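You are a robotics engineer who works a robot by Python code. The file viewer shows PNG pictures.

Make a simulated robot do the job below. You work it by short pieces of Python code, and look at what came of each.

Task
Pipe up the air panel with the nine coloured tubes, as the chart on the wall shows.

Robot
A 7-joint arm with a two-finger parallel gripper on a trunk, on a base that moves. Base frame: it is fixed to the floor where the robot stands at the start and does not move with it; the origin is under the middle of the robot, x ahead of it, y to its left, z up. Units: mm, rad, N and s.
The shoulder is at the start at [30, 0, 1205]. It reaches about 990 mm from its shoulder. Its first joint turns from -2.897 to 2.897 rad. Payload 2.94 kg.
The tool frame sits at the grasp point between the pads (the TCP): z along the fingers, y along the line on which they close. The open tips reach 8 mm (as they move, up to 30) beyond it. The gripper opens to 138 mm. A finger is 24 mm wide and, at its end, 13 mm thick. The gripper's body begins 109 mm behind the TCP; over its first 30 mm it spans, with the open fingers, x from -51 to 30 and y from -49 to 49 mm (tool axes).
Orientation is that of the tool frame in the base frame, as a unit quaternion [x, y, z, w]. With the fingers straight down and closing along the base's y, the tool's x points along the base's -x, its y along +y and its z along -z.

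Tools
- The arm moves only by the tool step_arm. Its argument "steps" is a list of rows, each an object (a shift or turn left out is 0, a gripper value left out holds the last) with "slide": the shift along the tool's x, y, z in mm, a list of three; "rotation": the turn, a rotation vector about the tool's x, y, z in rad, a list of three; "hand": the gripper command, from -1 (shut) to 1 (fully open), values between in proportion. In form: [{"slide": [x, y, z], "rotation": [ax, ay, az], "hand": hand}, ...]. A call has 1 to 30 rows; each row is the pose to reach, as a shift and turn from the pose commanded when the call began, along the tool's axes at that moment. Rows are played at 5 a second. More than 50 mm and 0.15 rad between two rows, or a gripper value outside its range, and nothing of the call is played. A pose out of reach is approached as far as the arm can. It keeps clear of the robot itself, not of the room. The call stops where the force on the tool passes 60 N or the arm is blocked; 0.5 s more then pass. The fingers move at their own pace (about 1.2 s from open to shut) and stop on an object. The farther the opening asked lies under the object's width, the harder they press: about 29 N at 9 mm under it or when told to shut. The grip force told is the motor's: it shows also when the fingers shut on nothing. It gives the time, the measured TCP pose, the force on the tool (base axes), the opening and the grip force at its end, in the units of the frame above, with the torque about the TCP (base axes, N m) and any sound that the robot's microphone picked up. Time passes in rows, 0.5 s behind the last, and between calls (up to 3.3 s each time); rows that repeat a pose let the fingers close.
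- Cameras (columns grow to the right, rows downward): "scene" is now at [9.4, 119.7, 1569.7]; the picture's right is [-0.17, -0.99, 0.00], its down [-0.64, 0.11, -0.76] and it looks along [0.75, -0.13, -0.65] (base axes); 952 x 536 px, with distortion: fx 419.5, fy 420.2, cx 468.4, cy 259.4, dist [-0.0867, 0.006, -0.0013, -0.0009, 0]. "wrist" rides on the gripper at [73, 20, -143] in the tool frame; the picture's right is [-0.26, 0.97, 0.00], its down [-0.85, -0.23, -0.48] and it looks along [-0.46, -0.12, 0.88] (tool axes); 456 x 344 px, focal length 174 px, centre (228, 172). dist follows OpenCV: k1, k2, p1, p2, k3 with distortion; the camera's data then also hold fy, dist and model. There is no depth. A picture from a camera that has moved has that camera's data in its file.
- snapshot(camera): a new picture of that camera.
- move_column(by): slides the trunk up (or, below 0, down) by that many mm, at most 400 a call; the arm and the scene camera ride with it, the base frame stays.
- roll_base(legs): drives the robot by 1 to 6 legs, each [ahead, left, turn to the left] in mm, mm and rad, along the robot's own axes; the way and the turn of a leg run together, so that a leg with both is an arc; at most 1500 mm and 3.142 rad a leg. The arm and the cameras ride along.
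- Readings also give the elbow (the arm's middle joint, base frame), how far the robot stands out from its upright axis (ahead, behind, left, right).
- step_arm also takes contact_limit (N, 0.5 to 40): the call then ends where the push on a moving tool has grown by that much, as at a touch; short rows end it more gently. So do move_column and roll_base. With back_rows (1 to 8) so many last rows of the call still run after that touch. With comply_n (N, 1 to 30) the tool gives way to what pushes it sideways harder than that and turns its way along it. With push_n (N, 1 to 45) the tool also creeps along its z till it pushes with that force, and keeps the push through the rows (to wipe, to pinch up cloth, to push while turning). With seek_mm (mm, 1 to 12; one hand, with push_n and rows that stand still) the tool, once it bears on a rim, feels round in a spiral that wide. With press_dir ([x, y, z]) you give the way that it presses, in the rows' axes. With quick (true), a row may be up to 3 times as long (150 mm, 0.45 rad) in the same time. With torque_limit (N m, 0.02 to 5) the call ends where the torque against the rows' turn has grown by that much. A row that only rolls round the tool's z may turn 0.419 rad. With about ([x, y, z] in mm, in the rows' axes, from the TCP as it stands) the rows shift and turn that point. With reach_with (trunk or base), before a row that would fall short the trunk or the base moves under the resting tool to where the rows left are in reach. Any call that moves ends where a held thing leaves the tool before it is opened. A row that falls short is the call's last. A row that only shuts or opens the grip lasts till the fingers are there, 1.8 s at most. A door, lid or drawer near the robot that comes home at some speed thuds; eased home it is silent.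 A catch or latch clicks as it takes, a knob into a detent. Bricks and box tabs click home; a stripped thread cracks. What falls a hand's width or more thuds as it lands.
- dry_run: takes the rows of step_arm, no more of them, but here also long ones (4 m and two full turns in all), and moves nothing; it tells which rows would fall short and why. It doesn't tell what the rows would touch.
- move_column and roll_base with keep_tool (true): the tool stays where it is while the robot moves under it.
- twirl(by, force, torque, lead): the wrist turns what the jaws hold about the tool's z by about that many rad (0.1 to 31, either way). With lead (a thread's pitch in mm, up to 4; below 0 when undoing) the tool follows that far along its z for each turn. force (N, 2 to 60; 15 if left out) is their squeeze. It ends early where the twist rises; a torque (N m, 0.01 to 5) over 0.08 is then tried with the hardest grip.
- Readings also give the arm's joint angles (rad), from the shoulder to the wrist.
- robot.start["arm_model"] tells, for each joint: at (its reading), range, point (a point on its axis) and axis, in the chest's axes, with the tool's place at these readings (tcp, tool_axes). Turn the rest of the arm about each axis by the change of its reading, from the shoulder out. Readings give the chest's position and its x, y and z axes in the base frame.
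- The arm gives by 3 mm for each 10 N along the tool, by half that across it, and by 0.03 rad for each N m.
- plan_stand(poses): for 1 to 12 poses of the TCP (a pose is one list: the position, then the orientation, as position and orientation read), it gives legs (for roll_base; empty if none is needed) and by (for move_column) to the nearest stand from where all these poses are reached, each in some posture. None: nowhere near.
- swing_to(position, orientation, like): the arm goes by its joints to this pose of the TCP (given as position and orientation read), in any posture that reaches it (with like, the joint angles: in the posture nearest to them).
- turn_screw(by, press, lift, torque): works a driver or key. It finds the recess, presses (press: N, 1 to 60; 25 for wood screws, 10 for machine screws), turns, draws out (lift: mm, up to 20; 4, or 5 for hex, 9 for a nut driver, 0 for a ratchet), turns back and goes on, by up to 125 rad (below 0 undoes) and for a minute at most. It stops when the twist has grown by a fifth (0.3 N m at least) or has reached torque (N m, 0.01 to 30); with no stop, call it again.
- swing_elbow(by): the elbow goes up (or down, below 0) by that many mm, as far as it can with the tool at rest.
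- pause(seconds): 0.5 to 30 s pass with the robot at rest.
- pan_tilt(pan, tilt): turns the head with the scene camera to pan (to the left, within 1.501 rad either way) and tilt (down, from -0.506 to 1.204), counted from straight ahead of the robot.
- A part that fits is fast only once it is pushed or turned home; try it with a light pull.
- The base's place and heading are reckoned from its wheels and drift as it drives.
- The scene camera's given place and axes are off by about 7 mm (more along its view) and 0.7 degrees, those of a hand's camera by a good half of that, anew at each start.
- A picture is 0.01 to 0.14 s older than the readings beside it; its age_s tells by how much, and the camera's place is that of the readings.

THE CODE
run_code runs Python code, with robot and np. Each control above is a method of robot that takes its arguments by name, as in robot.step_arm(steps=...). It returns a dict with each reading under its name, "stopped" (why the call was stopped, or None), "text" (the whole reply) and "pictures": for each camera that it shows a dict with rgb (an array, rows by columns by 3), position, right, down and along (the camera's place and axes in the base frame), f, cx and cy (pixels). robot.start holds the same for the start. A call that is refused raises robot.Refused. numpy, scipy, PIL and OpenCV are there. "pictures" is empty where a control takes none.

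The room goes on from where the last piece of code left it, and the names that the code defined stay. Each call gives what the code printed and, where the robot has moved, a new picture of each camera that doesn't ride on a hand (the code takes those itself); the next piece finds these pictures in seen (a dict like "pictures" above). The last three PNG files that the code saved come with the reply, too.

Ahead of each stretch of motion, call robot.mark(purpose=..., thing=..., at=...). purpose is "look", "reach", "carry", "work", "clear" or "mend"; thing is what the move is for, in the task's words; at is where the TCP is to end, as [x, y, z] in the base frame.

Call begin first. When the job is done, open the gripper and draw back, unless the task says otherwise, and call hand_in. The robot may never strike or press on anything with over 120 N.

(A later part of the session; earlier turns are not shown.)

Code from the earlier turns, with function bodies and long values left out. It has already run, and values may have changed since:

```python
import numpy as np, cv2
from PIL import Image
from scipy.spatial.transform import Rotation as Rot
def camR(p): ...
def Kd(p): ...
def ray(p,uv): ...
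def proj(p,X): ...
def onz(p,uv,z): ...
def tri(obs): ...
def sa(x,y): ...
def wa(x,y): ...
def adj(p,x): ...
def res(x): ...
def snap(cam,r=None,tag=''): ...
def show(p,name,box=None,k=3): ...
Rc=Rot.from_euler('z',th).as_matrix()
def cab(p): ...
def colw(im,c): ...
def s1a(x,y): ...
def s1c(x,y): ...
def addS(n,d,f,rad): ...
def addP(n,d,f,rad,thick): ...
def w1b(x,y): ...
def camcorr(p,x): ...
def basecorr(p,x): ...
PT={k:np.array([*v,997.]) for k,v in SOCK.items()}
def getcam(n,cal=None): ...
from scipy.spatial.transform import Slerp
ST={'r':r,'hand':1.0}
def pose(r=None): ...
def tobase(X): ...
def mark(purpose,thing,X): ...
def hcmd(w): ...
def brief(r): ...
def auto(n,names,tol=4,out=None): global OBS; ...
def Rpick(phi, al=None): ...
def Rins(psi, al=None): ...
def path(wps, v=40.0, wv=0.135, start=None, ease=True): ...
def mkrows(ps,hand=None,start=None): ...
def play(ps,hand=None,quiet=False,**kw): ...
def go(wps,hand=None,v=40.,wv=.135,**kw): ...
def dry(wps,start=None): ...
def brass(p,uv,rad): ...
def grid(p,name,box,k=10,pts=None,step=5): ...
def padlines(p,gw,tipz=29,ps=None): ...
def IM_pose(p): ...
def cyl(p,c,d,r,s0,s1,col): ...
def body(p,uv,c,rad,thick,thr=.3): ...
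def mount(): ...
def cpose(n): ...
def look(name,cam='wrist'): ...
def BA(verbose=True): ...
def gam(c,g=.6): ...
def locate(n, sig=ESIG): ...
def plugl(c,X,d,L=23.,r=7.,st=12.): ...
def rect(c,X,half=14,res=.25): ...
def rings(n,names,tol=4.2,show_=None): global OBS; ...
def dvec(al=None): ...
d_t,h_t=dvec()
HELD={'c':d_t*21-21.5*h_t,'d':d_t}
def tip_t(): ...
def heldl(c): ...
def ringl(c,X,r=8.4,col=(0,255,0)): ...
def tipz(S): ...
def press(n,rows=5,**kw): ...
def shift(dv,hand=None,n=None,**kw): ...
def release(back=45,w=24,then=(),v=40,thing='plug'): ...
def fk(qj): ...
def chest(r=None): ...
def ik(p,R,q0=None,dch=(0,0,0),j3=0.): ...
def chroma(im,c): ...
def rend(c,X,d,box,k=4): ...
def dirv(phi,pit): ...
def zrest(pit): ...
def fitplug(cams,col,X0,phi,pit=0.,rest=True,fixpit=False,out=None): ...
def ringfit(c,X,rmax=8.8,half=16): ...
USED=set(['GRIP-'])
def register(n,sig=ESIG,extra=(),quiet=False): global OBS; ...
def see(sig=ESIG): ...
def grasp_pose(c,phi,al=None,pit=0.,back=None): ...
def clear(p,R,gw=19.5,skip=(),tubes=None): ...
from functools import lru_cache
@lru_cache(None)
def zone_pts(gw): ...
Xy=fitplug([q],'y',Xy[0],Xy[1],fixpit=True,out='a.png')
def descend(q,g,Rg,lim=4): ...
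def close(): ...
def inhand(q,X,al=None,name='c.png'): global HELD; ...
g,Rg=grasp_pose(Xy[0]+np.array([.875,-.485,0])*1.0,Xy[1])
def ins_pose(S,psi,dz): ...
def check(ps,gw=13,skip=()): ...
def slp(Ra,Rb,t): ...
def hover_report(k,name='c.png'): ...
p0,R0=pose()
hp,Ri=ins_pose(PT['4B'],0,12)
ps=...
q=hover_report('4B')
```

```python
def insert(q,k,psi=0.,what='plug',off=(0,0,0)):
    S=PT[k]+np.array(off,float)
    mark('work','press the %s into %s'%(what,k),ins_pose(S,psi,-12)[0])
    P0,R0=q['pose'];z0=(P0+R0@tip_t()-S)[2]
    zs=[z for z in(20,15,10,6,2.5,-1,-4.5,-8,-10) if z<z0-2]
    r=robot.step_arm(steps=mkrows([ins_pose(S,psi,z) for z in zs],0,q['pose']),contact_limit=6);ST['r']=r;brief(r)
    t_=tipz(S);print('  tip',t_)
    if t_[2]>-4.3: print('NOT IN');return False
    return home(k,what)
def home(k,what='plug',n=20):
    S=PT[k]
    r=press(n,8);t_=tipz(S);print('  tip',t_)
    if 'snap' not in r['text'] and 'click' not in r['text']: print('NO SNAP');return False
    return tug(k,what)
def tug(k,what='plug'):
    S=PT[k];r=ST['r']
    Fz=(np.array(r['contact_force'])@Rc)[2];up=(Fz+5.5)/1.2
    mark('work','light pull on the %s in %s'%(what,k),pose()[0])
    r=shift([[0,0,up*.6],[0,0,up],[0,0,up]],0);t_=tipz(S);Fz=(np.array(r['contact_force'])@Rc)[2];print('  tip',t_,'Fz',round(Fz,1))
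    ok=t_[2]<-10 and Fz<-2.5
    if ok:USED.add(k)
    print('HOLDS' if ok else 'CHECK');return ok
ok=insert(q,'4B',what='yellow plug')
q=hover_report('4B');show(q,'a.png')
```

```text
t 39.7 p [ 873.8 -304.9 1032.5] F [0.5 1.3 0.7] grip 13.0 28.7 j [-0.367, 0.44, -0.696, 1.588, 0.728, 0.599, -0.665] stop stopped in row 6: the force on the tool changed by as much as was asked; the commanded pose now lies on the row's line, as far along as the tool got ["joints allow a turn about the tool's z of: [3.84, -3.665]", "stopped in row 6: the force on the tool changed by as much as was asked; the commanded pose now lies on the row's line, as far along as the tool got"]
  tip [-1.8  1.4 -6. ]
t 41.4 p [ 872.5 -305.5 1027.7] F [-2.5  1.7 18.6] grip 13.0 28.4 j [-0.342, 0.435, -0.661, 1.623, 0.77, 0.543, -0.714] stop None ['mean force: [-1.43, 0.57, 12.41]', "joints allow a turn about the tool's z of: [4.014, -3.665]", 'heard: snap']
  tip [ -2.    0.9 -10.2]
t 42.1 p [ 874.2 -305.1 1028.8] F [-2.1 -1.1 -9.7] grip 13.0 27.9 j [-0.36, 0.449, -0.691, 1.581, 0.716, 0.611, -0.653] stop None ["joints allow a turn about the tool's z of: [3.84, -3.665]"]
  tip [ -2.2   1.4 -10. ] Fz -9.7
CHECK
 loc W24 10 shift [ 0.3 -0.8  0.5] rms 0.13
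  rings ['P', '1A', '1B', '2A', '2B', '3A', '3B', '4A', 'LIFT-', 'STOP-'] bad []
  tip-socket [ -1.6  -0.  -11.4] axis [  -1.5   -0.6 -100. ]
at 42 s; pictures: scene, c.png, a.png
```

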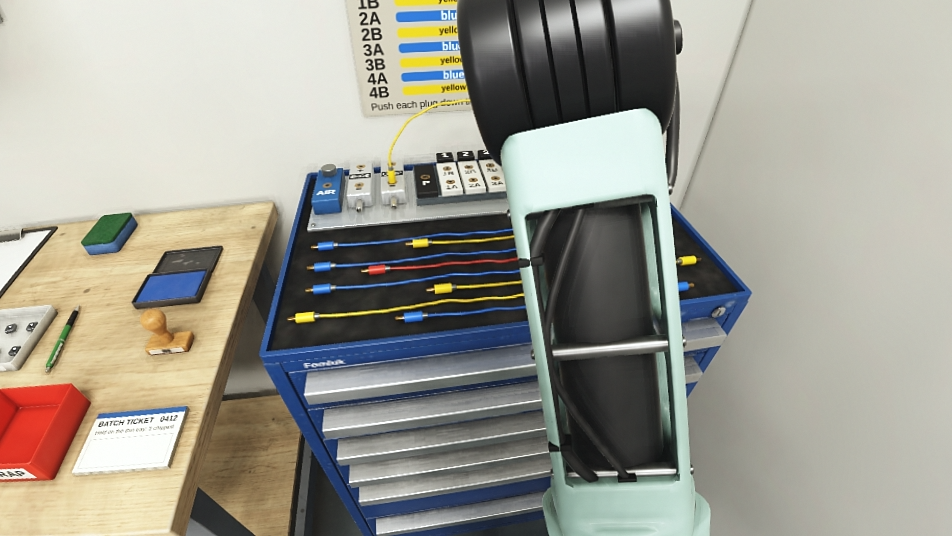

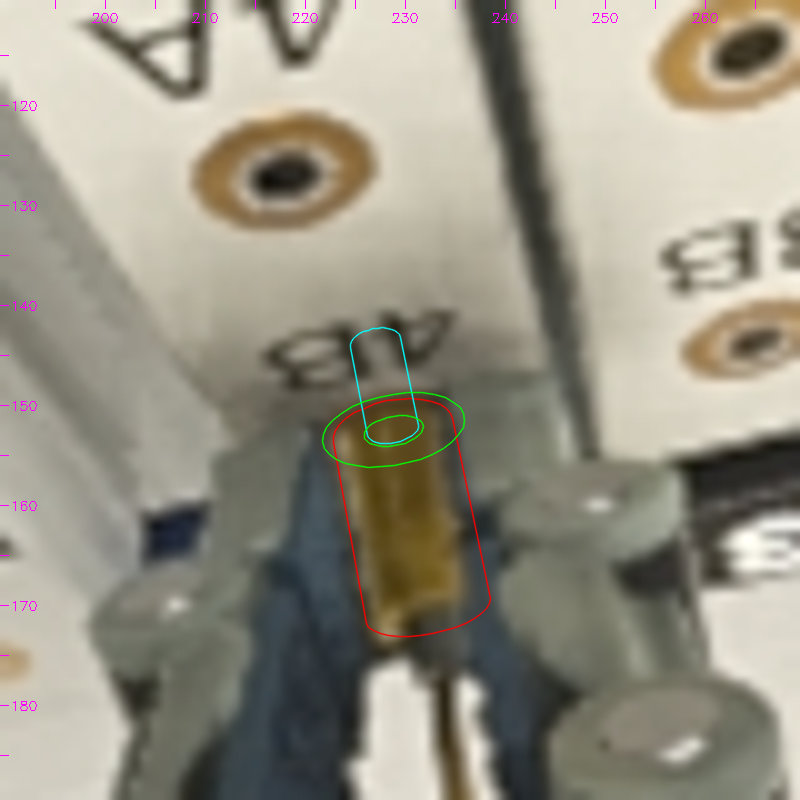

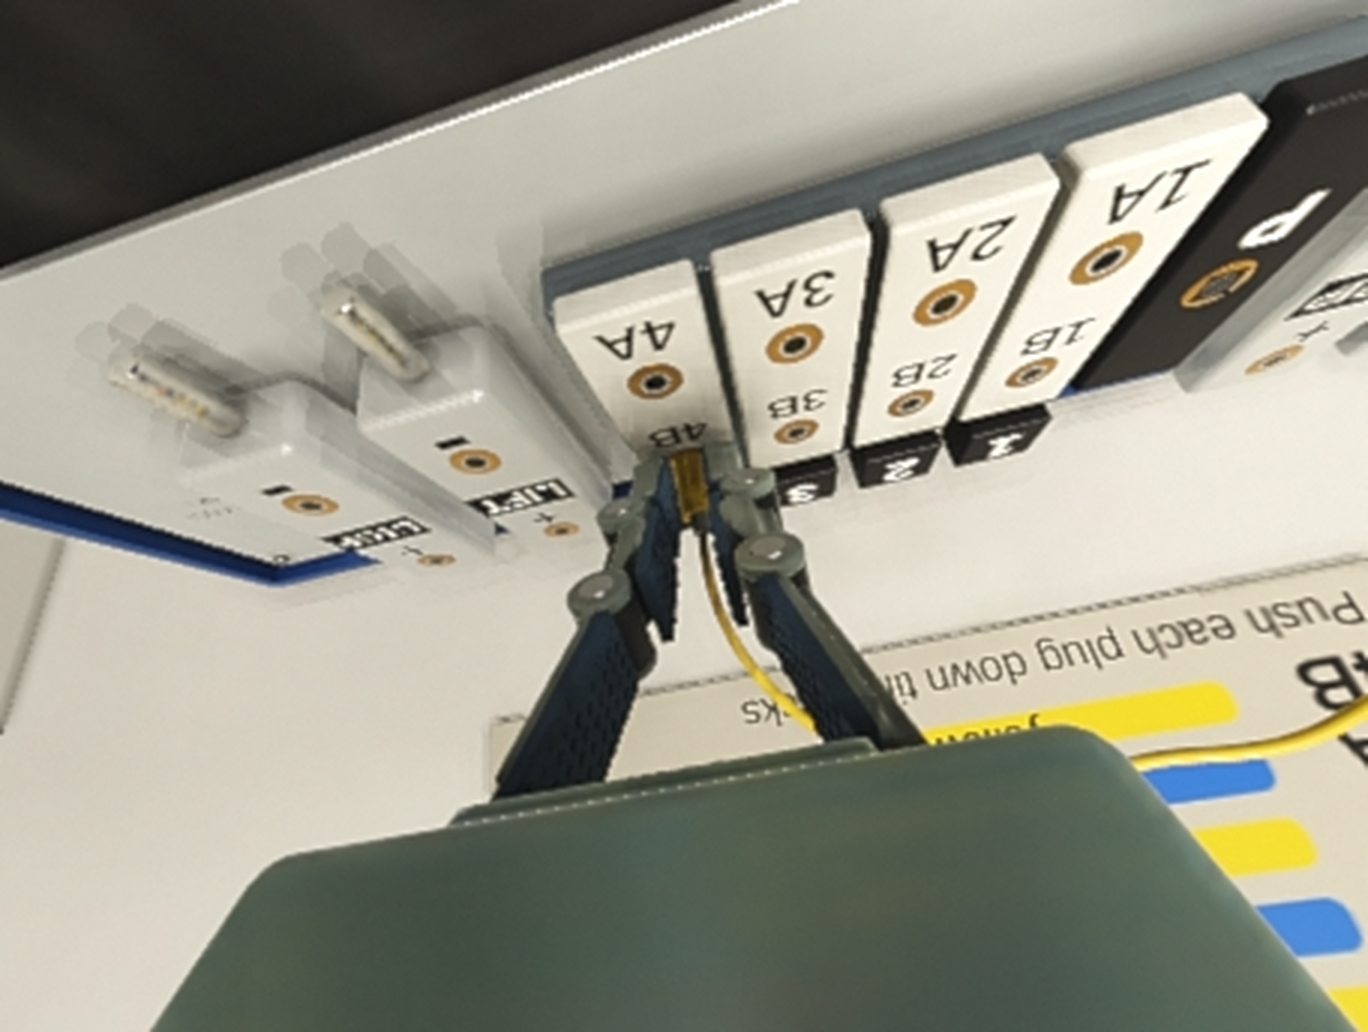

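```python
USED.add('4B')
def tug(k,what='plug'):
    S=PT[k];r=ST['r']
    Fz=(np.array(r['contact_force'])@Rc)[2];up=(Fz+5.5)/ST.get('k',1.35)
    mark('work','light pull on the %s in %s'%(what,k),pose()[0])
    r=shift([[0,0,up*.6],[0,0,up],[0,0,up]],0);t_=tipz(S);Fz=(np.array(r['contact_force'])@Rc)[2];print('  tip',t_,'Fz',round(Fz,1))
    ok=t_[2]<-9 and Fz<-2
    if ok:USED.add(k)
    print('HOLDS' if ok else 'CHECK');return ok
def topview(c,box,z=963,res=.5,name=None,marks=()):
    ws=np.arange(box[1],box[0],-res);us=np.arange(box[3],box[2],-res)
    G=np.stack(np.meshgrid(ws,us,indexing='ij'),-1).reshape(-1,2);X=np.c_[G,np.full(len(G),z)]
    uv=proj(c,X).astype(np.float32);uv[(X-c['position'])@camR(c)[:,2]<10]=-5;uv=uv.reshape(len(ws),len(us),2)
    im=cv2.remap(gam(c,.75)['rgb'],uv[...,0],uv[...,1],cv2.INTER_CUBIC)
    stp=50 if box[3]-box[2]>250 else 20
    for w_ in range(int(np.ceil(box[0]/stp)*stp),box[1],stp):
        y=int((box[1]-w_)/res);cv2.line(im,(0,y),(10,y),(255,0,255),1);cv2.putText(im,str(w_),(12,y+4),0,.45,(255,0,255),1)
    for u_ in range(int(np.ceil(box[2]/stp)*stp),box[3],stp):
        x=int((box[3]-u_)/res);cv2.line(im,(x,0),(x,10),(255,0,255),1);cv2.putText(im,str(u_),(x-16,24),0,.45,(255,0,255),1)
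    for pl,col in marks:
        pl=np.array(pl);cv2.polylines(im,[np.c_[(box[3]-pl[:,1])/res,(box[1]-pl[:,0])/res].round().astype(np.int32)],True,col,1,cv2.LINE_AA)
    if name:Image.fromarray(im).save(name)
    return im
def foot(X,phi,gw=19.5,dy=0):
    d=np.array([np.cos(phi),np.sin(phi)]);n=np.array([-d[1],d[0]]);o=[]
    for s in(-1,1):
        o.append(([X[:2]+d*a+n*(dy+s*b) for a,b in((-12,gw/2),(0,gw/2),(0,gw/2+12),(-12,gw/2+12))],(0,255,0)))
    return o
q22=register('W22',quiet=True)
Xb=fitplug([q22],'b',np.array([727,-346,967.3]),-np.pi/2,fixpit=True)
g,Rg=grasp_pose(Xb[0],Xb[1])
topview(q22,(670,780,-400,-270),964,.15,'b.png',foot(Xb[0],Xb[1]))
out,R=release(thing='yellow plug in 4B',w=22)
ps=path([(out,R),(np.array([775,-318,1075.]),slp(R,Rg,.45)),(g+[4,0,45],slp(R,Rg,.92)),(g+[0,0,22],Rg)],v=35);check(ps[3:],20)
mark('reach','right plug of the next blue tube',g)
play(ps,19.5)
q=see();Xb=fitplug([q],'b',Xb[0],Xb[1],fixpit=True,out='c.png');show(q,'a.png')
```

```text
loc W22 4 shift [0.8 0.1 0.2] rms 0.09
plug b [ 727.8 -346.7  967.3] phi -90.5 pitch 0.0 cost 481.6
  clear {'tip': (43.2, 'valves'), 'finger': (34.3, 'top'), 'body': (67.7, 'valves'), 'cam': (162.9, 'valves'), 'wrist': (100.1, 'valves')}
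t 47.4 p [ 729.5 -327.7 1011.1] F [-0.4  0.7 -0.2] grip 19.4 0.0 j [-0.726, 0.63, -0.768, 1.524, -0.48, 1.229, -1.316] stop None ["joints allow a turn about the tool's z of: [5.411, -1.92]"]
 loc W25 7 shift [ 0.3  0.2 -0.5] rms 0.19
  rings ['3A', '3B', '4A', 'LIFT-', 'LIFT+', 'STOP-', 'STOP+'] bad []
plug b [ 728.4 -346.4  967.3] phi -88.8 pitch 0.0 cost 131.0
at 47 s; pictures: scene, b.png, c.png, a.png
```

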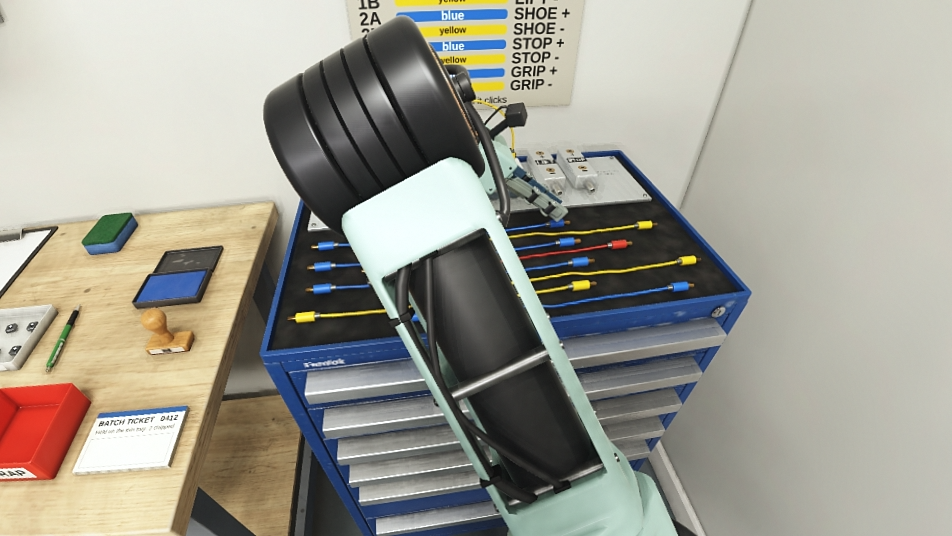

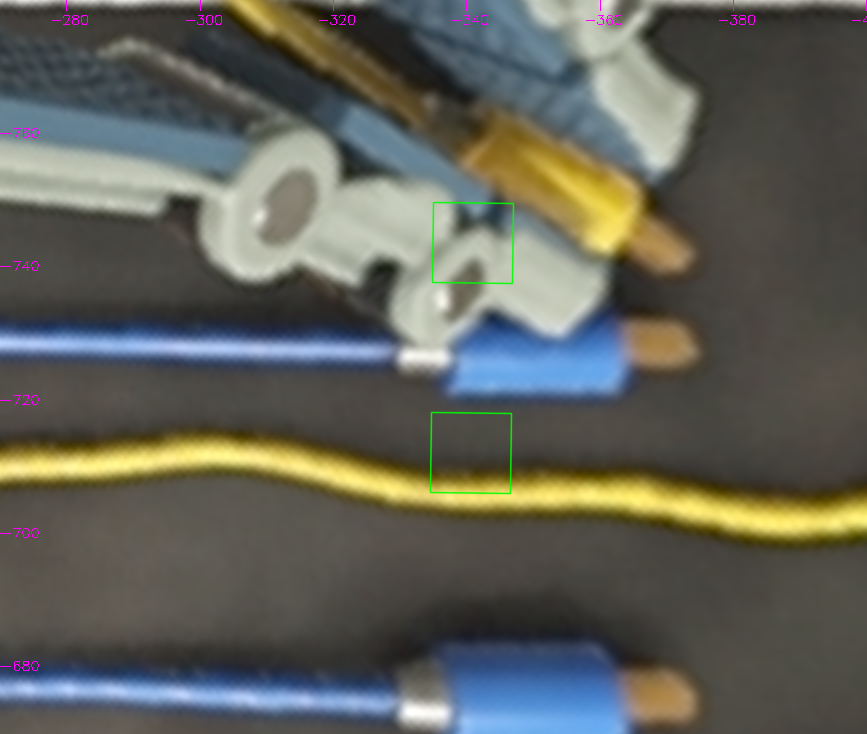

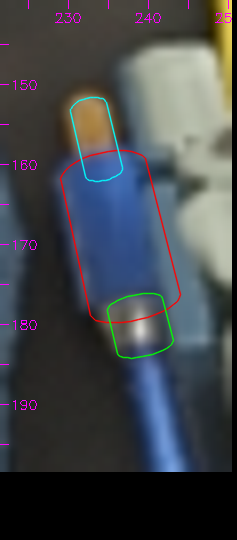

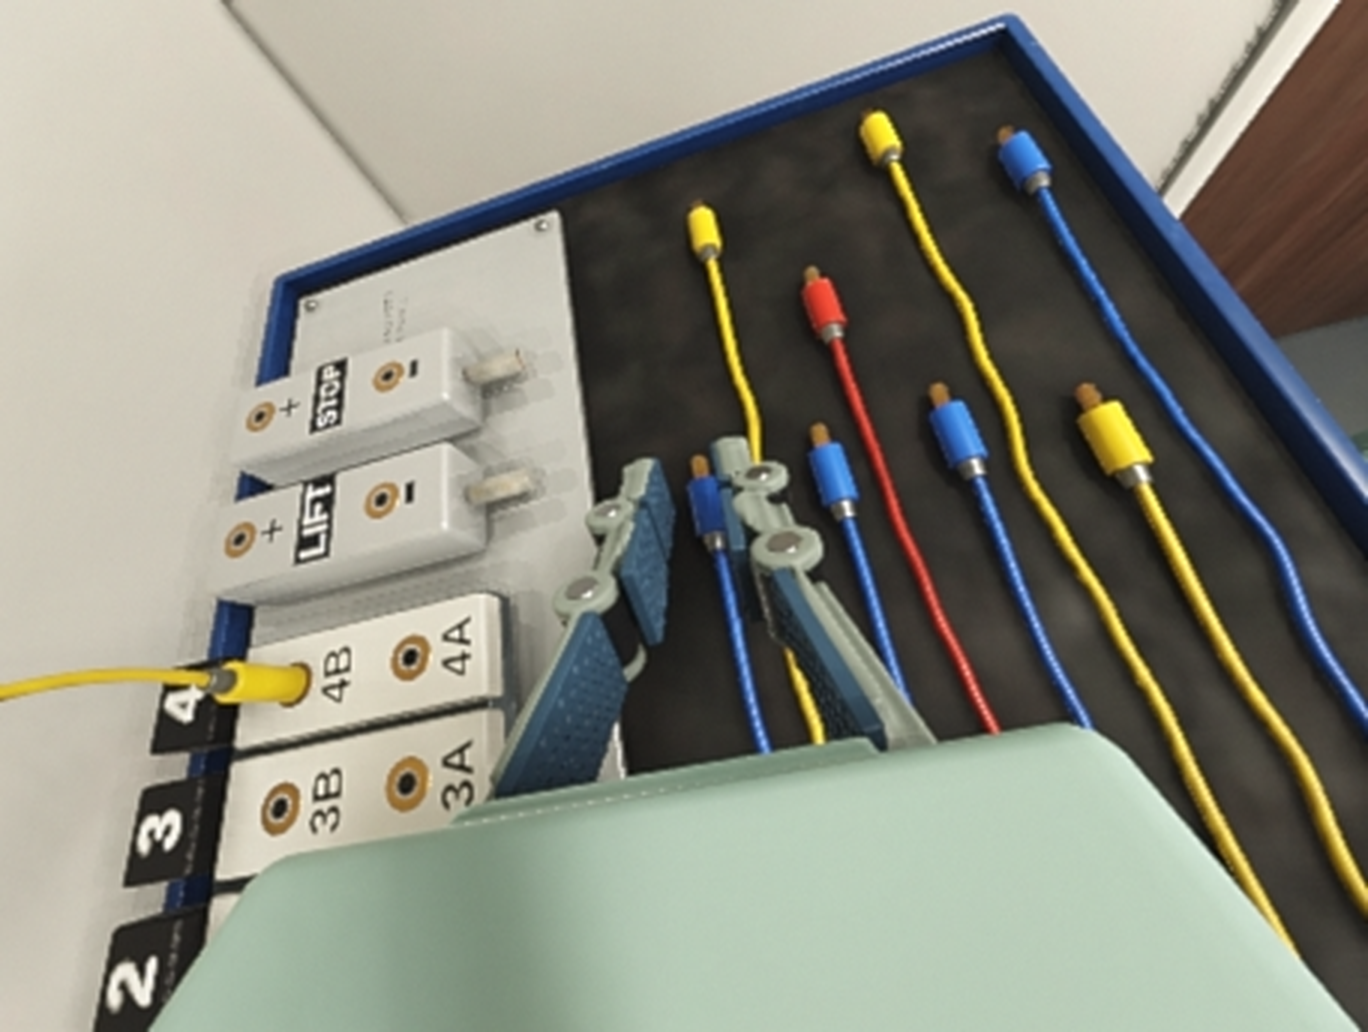

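```python
Xc=np.array([728.2,-346.4,967.3])
g,Rg=grasp_pose(Xc+[1.5,0,0],np.radians(-90))
r=descend(q,g,Rg)
if abs(pose()[0][2]-g[2])<2.2: close()
q=see();inhand(q,Xc);show(q,'b.png')
```

```text
t 48.7 p [ 728.7 -326.8  988.9] F [-0.4  1.   0.2] grip 19.4 0.1 j [-0.717, 0.651, -0.752, 1.552, -0.475, 1.192, -1.3] stop None ["joints allow a turn about the tool's z of: [5.411, -1.92]"]
  off [-1.   0.1  1.3]
t 49.7 p [ 728.7 -326.8  988.8] F [-0.  -0.1  0.1] grip 12.7 29.1 j [-0.717, 0.651, -0.752, 1.552, -0.475, 1.192, -1.3] stop None ['mean force: [0.12, 0.22, -0.15]', "joints allow a turn about the tool's z of: [5.411, -1.92]"]
 loc W26 7 shift [-0.1 -0.3 -0.3] rms 0.21
  rings ['3A', '3B', '4A', 'LIFT-', 'LIFT+', 'STOP-', 'STOP+'] bad []
  in hand d,h,y 18.1 -20.7 1.8
at 50 s; pictures: scene, c.png, b.png
```

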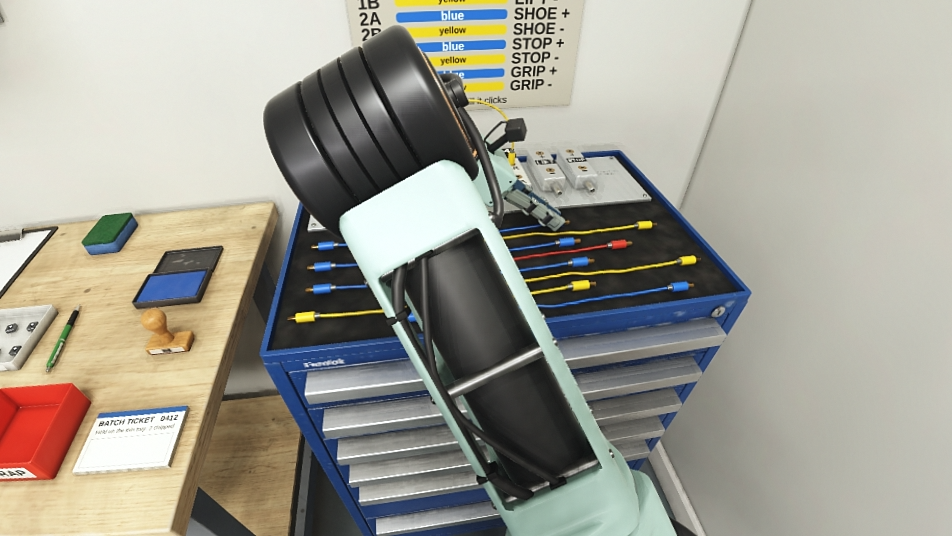

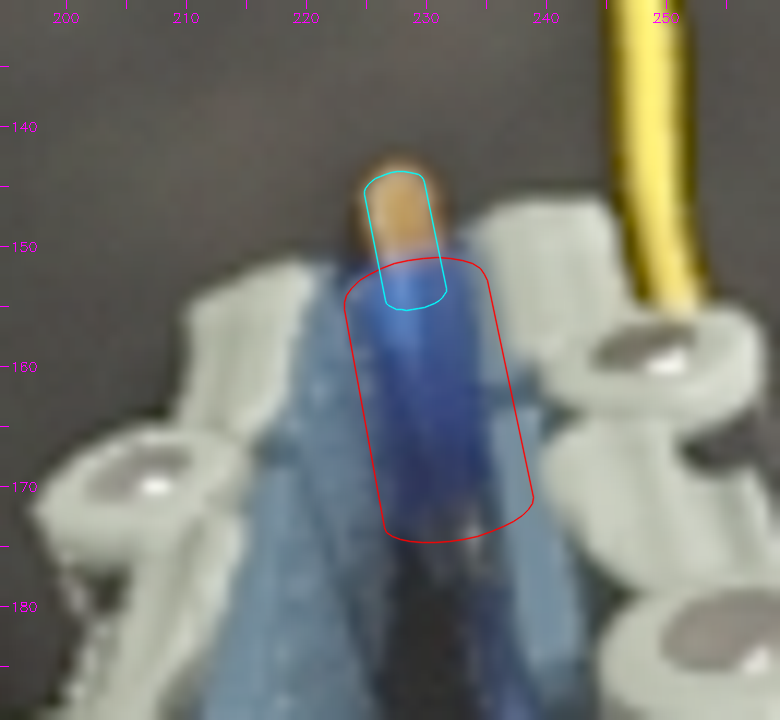

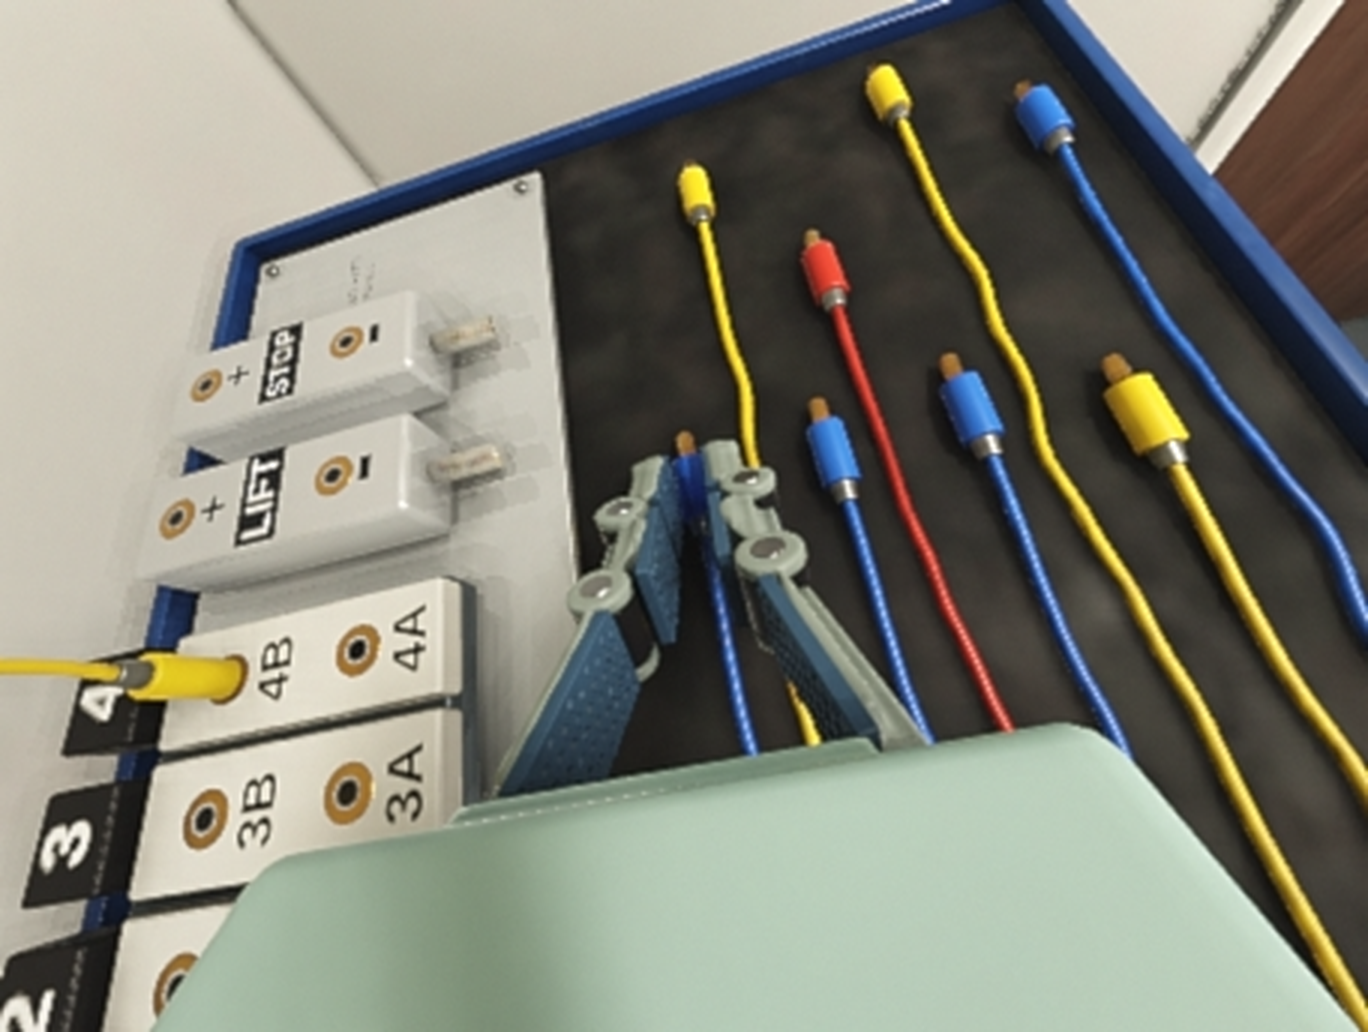

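```python
HELD['c']=d_t*19.0-h_t*20.7
p0,R0=pose();hp,Ri=ins_pose(PT['4A'],0,12)
ps=path([(p0+[0,0,32],slp(R0,Ri,.05)),(np.array([755,-312,1070.]),slp(R0,Ri,.65)),(hp+[-16,0,14],slp(R0,Ri,.95)),(hp,Ri)],v=35)
check(ps[2:])
mark('carry','blue tube to 4A',ins_pose(PT['4A'],0,-12)[0])
play(ps,0)
q=hover_report('4A');show(q,'a.png');show(look('Sx','scene'),'b.png',(290,60,690,330),3.5)
```

```text
clear {'tip': (25.3, 'valves'), 'finger': (47.0, 'valves'), 'body': (115.5, 'valves'), 'cam': (120.6, 'top'), 'wrist': (165.8, 'valves')}
t 53.4 p [ 823.2 -306.2 1050.1] F [ 0.1 -0.   0.5] grip 12.7 29.1 j [-0.428, 0.283, -0.724, 1.737, 0.618, 0.569, -0.627] stop None ["joints allow a turn about the tool's z of: [4.014, -2.618]"]
 loc W27 6 shift [ 0.2 -0.2 -0.9] rms 0.09
  rings ['P', '1A', '2A', '3A', '4A', 'LIFT-'] bad []
  tip-socket [-0.3 -1.5 11.8] axis [  -0.4    0.  -100. ]
at 53 s; pictures: scene, c.png, a.png, b.png
```

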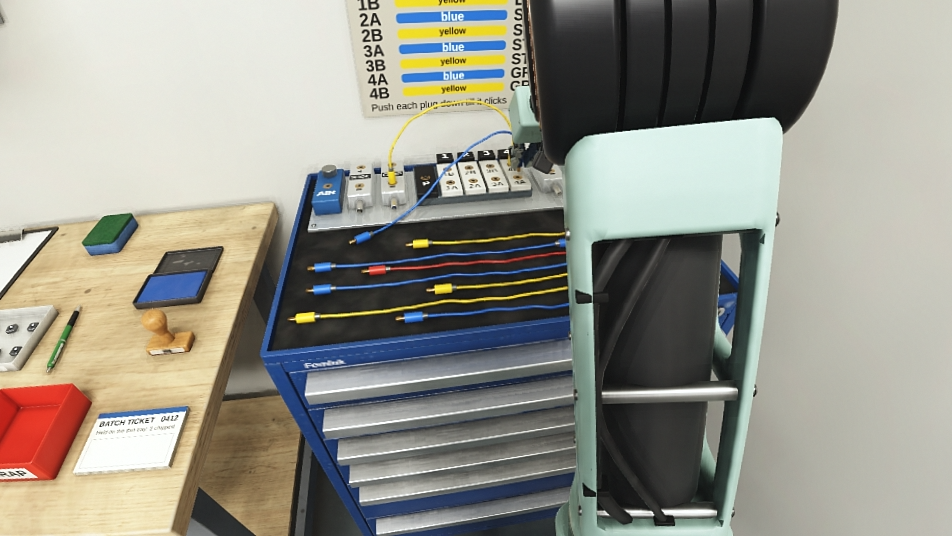

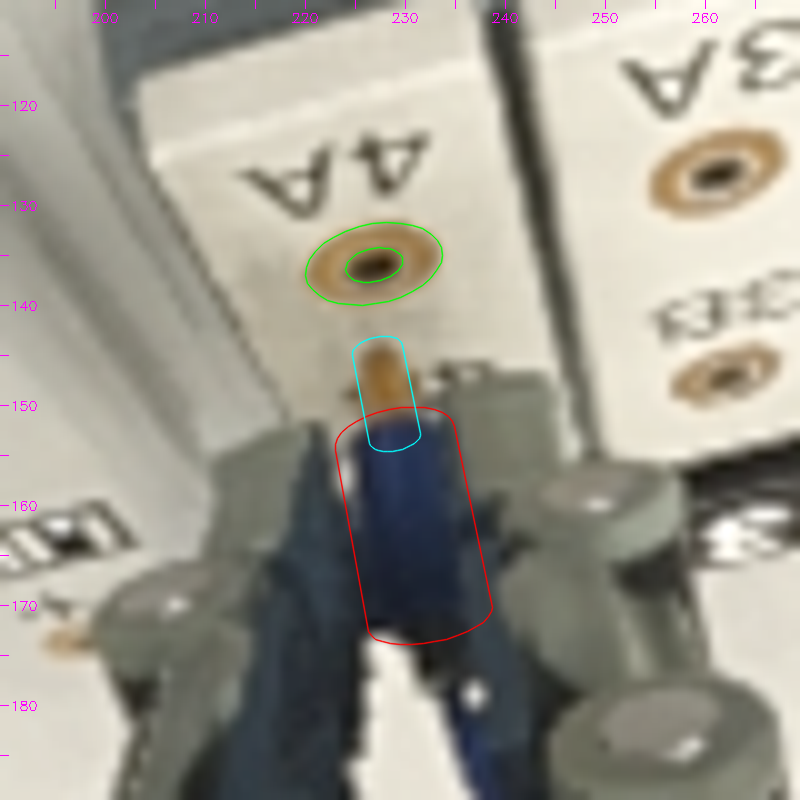

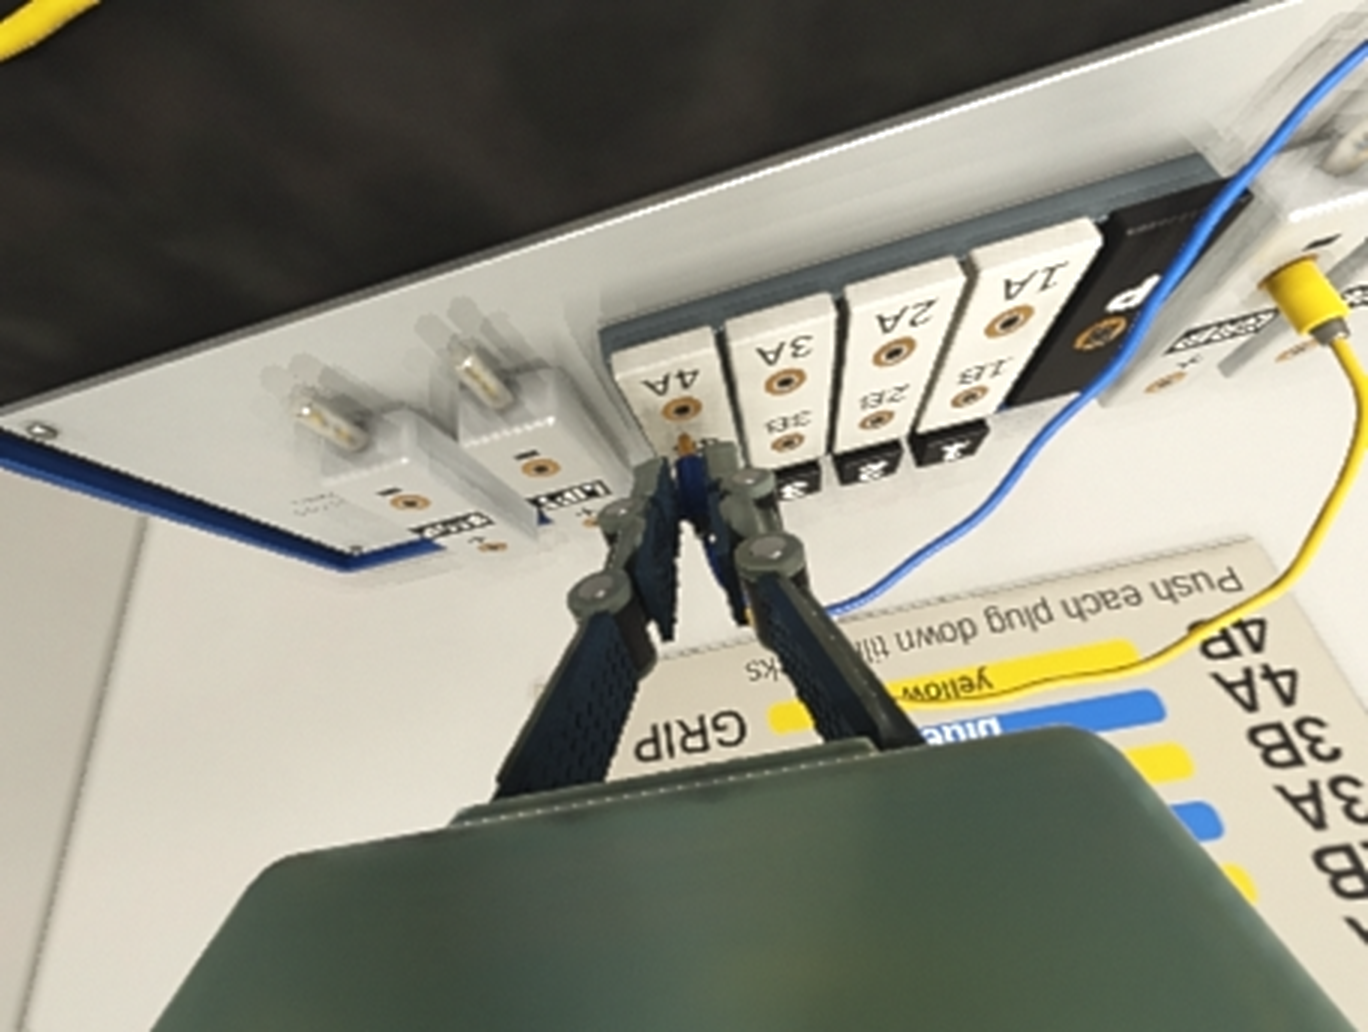

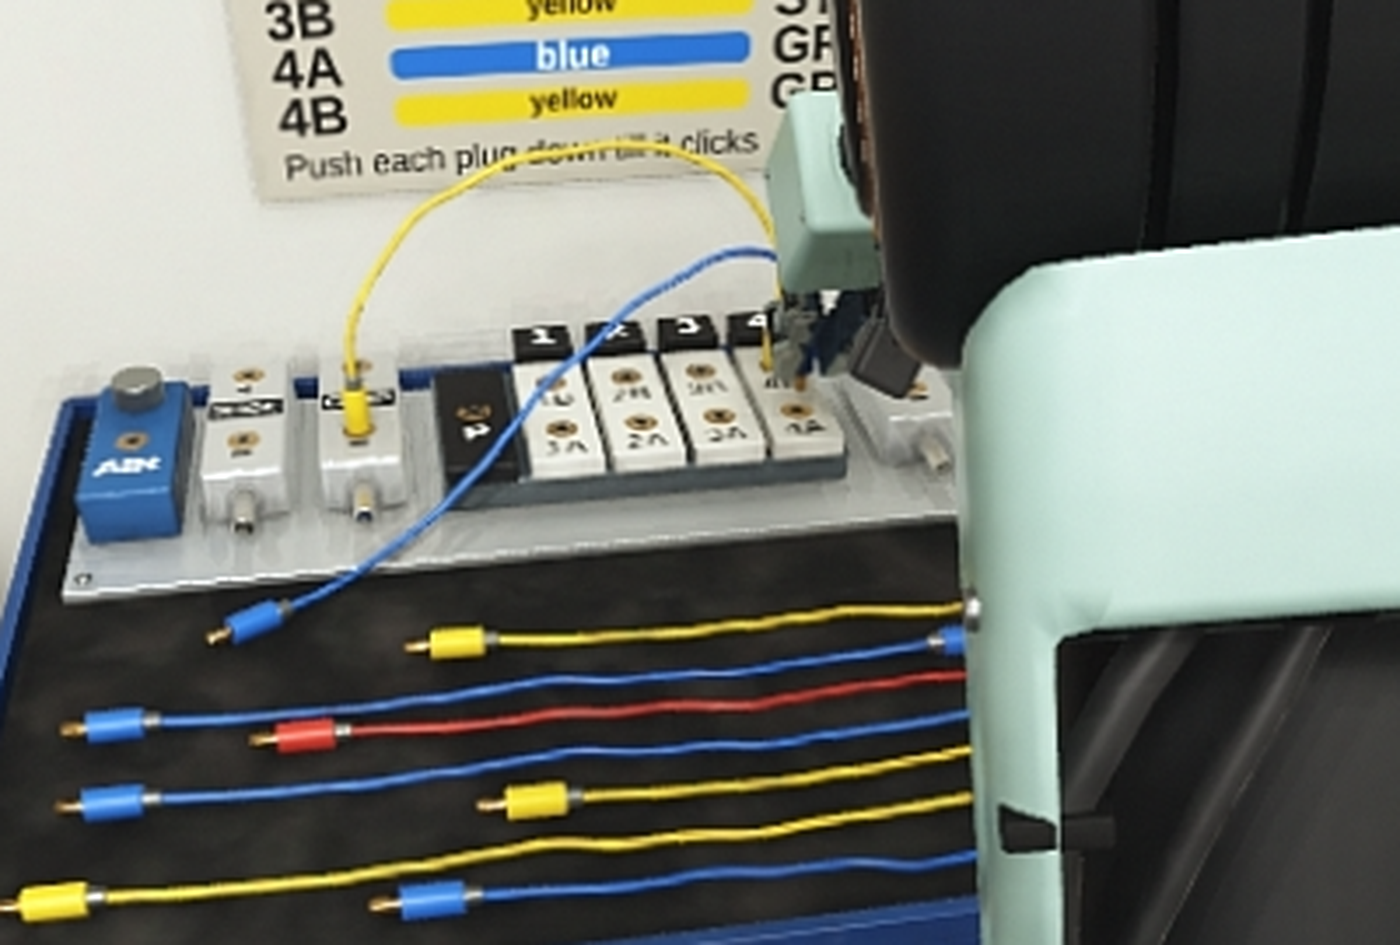

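```python
ok=insert(q,'4A',what='blue plug')
q=hover_report('4A');sA=look('S28','scene');show(sA,'b.png',(290,60,690,330),3.5)
X0=onz(sA,(361,238),968)
Xf=fitplug([sA],'b',X0,np.radians(110),pit=.1,out='a.png')
```

```text
t 55.0 p [ 824.1 -305.2 1038.6] F [ 1.5 -1.3  0.2] grip 12.7 28.5 j [-0.443, 0.293, -0.74, 1.768, 0.677, 0.532, -0.679] stop stopped in row 6: the force on the tool changed by as much as was asked; the commanded pose now lies on the row's line, as far along as the tool got ["joints allow a turn about the tool's z of: [4.014, -3.665]", "stopped in row 6: the force on the tool changed by as much as was asked; the commanded pose now lies on the row's line, as far along as the tool got"]
  tip [-0.2  1.1  1. ]
NOT IN
 loc W28 5 shift [ 0.6  0.  -0.1] rms 0.07
  rings ['1A', '2A', '3A', '4A', 'LIFT-'] bad []
  tip-socket [0.7 0.3 0.5] axis [   0.7   -0.1 -100. ]
plug b [740.4 -19.6 968.5] phi 111.0 pitch 6.1 cost 54.0
at 55 s; pictures: scene, c.png, b.png, a.png
```

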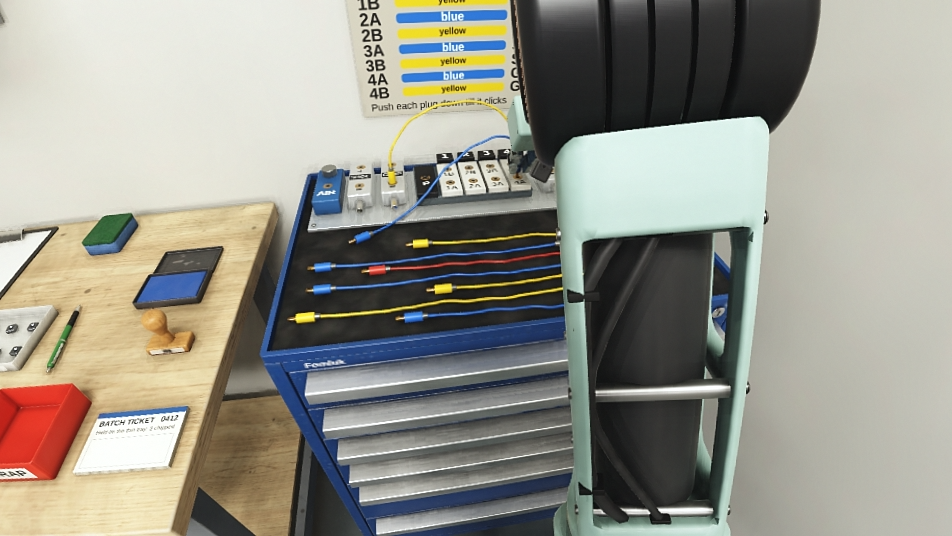

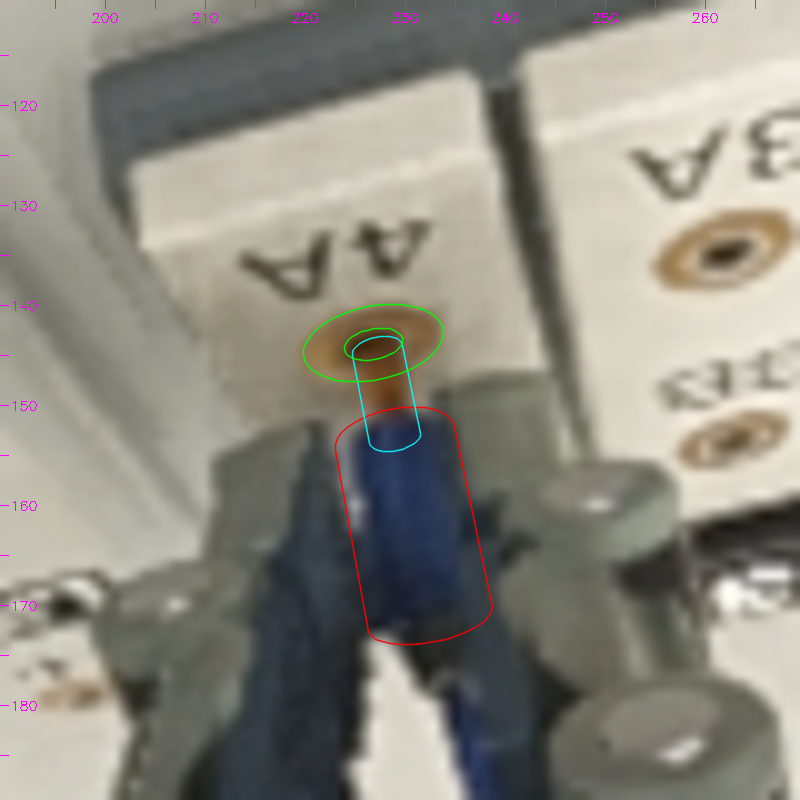

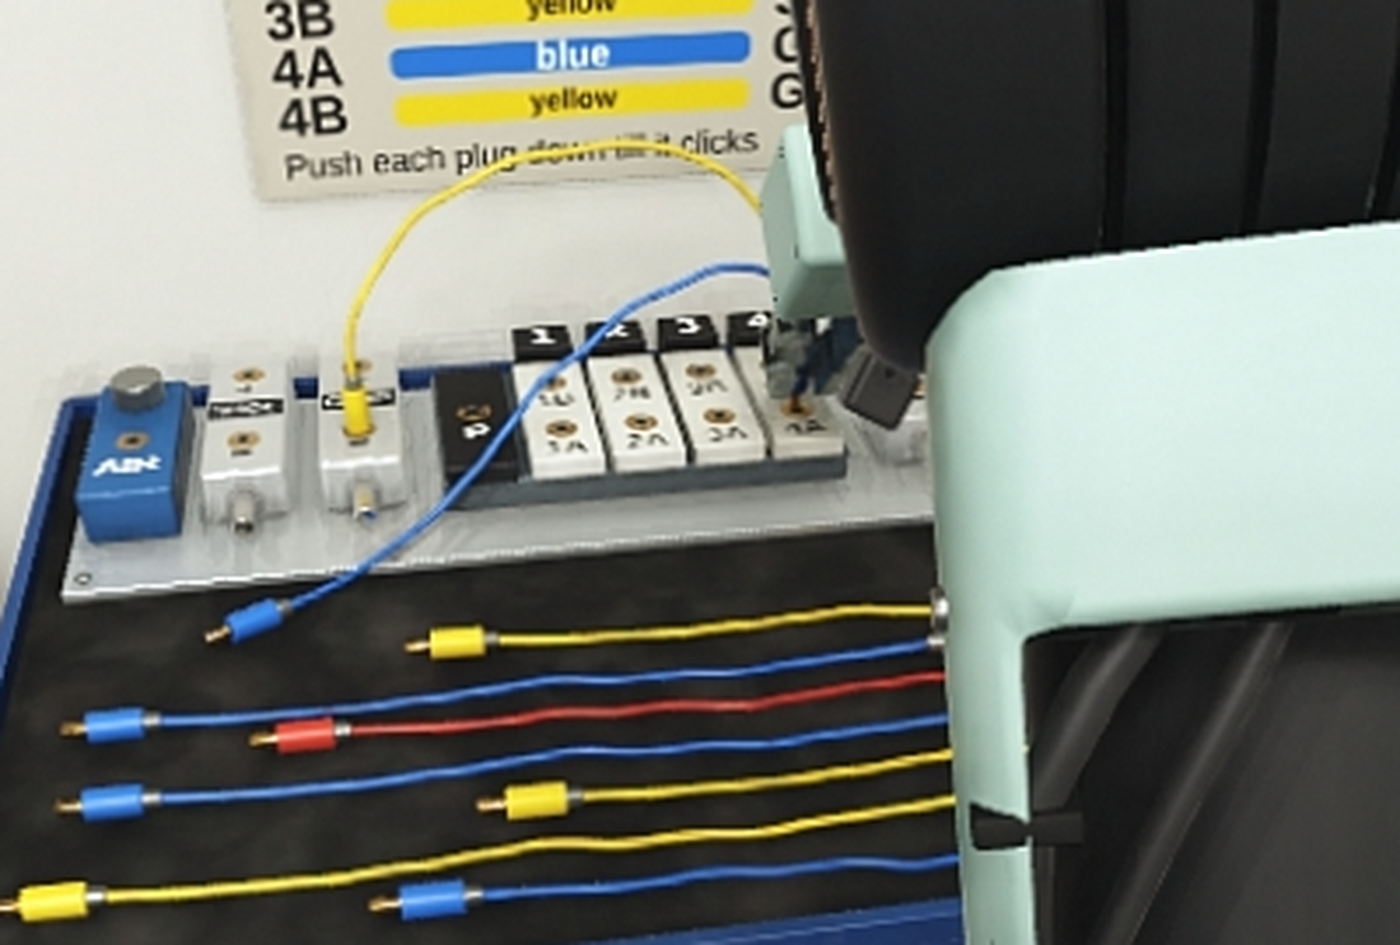

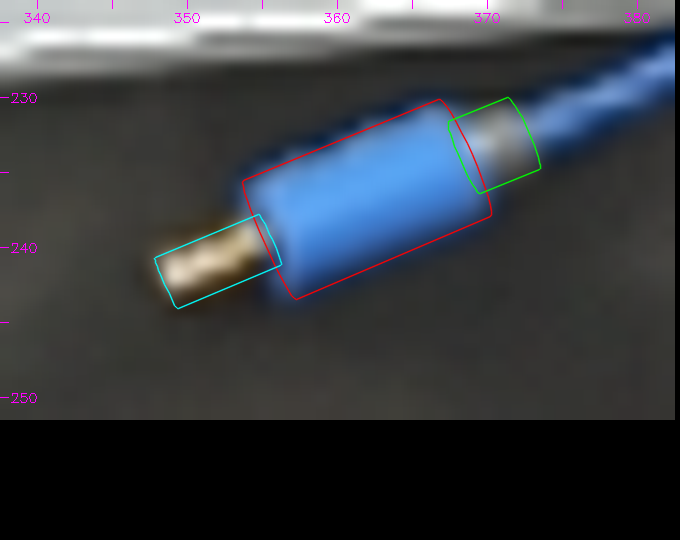

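```python
mark('work','press the blue plug into 4A',ins_pose(PT['4A'],0,-12)[0])
r=shift([[0,-.6,.8],[0,-1.2,.5],[0,-1.2,-2.5],[0,-1.2,-5.5],[0,-1.2,-8.5],[0,-1.2,-10.5]],0,contact_limit=6);t_=tipz(PT['4A']);print(t_)
if t_[2]<-4.3: ok=home('4A','blue plug')
q=hover_report('4A')
```

```text
t 56.5 p [ 823.8 -306.6 1038. ] F [-1.6  0.6  2. ] grip 12.7 29.0 j [-0.431, 0.297, -0.733, 1.763, 0.682, 0.541, -0.688] stop stopped in row 5: the force on the tool changed by as much as was asked; the commanded pose now lies on the row's line, as far along as the tool got ["joints allow a turn about the tool's z of: [4.014, -3.665]", "stopped in row 5: the force on the tool changed by as much as was asked; the commanded pose now lies on the row's line, as far along as the tool got"]
[-0.7 -0.2  0.3]
 loc W29 6 shift [-0.6  0.4 -0.4] rms 0.08
  rings ['P', '1A', '2A', '3A', '4A', 'LIFT-'] bad []
  tip-socket [ 0.8 -0.4  0.4] axis [   0.4    0.4 -100. ]
at 56 s; pictures: scene, c.png
```

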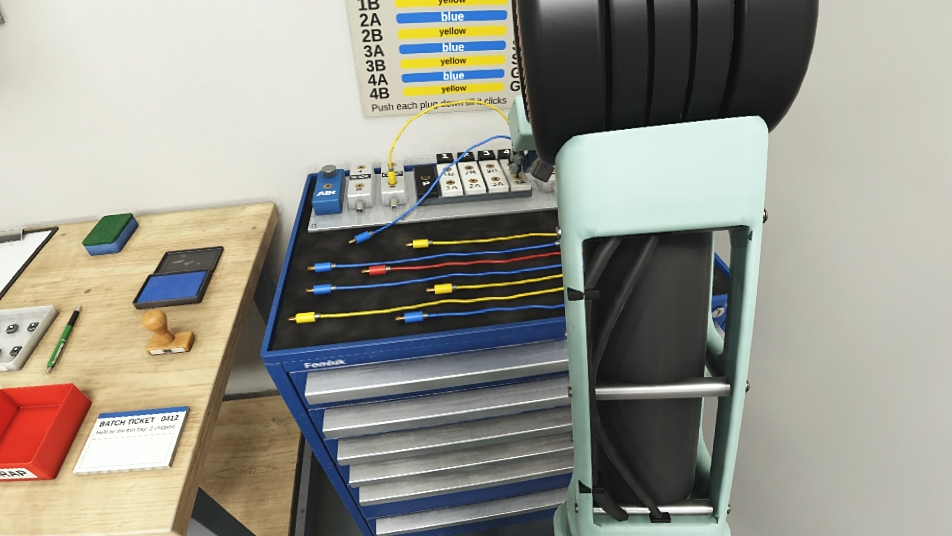

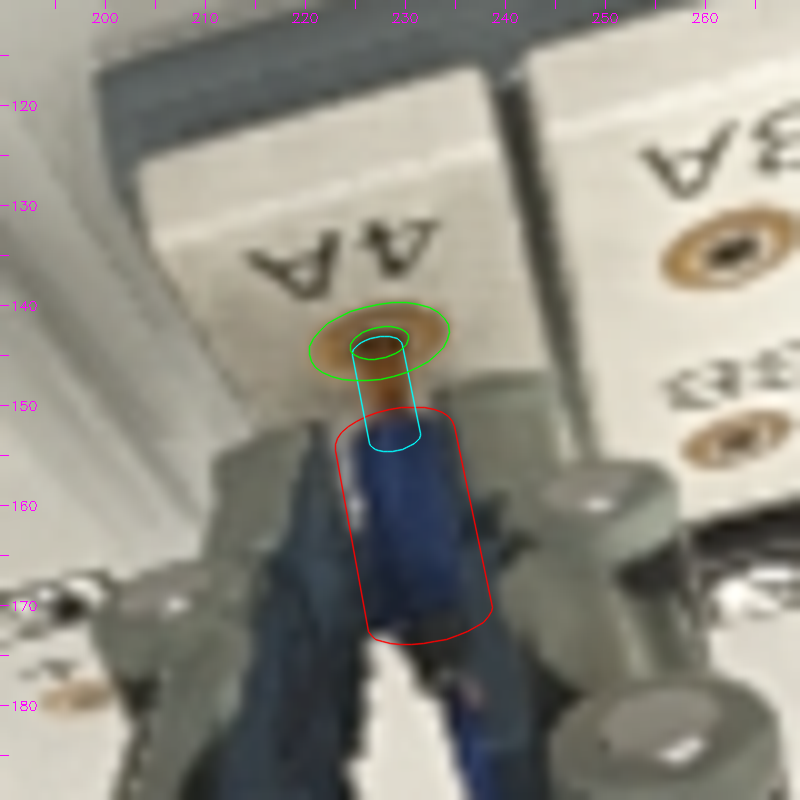

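```python
r=shift([[-1,0,2.5],[-2.1,0,2],[-2.1,0,-1.5],[-2.1,0,-4.5],[-2.1,0,-7.5],[-2.1,0,-9.5]],0,contact_limit=6);t_=tipz(PT['4A']);print(t_)
q=hover_report('4A','b.png')
if t_[2]<-4.3: ok=home('4A','blue plug')
q=hover_report('4A')
```

```text
t 58.4 p [ 821.8 -305.5 1033.5] F [ 1.2  0.3 -0.3] grip 12.7 28.5 j [-0.422, 0.288, -0.716, 1.791, 0.698, 0.513, -0.709] stop stopped in row 6: the force on the tool changed by as much as was asked; the commanded pose now lies on the row's line, as far along as the tool got ["joints allow a turn about the tool's z of: [4.014, -3.665]", "stopped in row 6: the force on the tool changed by as much as was asked; the commanded pose now lies on the row's line, as far along as the tool got"]
[-2.4  0.8 -4. ]
 loc W30 5 shift [ 0.7  0.5 -0.4] rms 0.1
  rings ['1A', '2A', '3A', '4A', 'LIFT-'] bad []
  tip-socket [-1.4 -0.4 -5.4] axis [   1.1    0.1 -100. ]
 loc W31 5 shift [ 0.7  0.4 -0.4] rms 0.1
  rings ['1A', '2A', '3A', '4A', 'LIFT-'] bad []
  tip-socket [-1.4 -0.4 -5.4] axis [   1.1    0.1 -100. ]
at 58 s; pictures: scene, b.png, c.png
```

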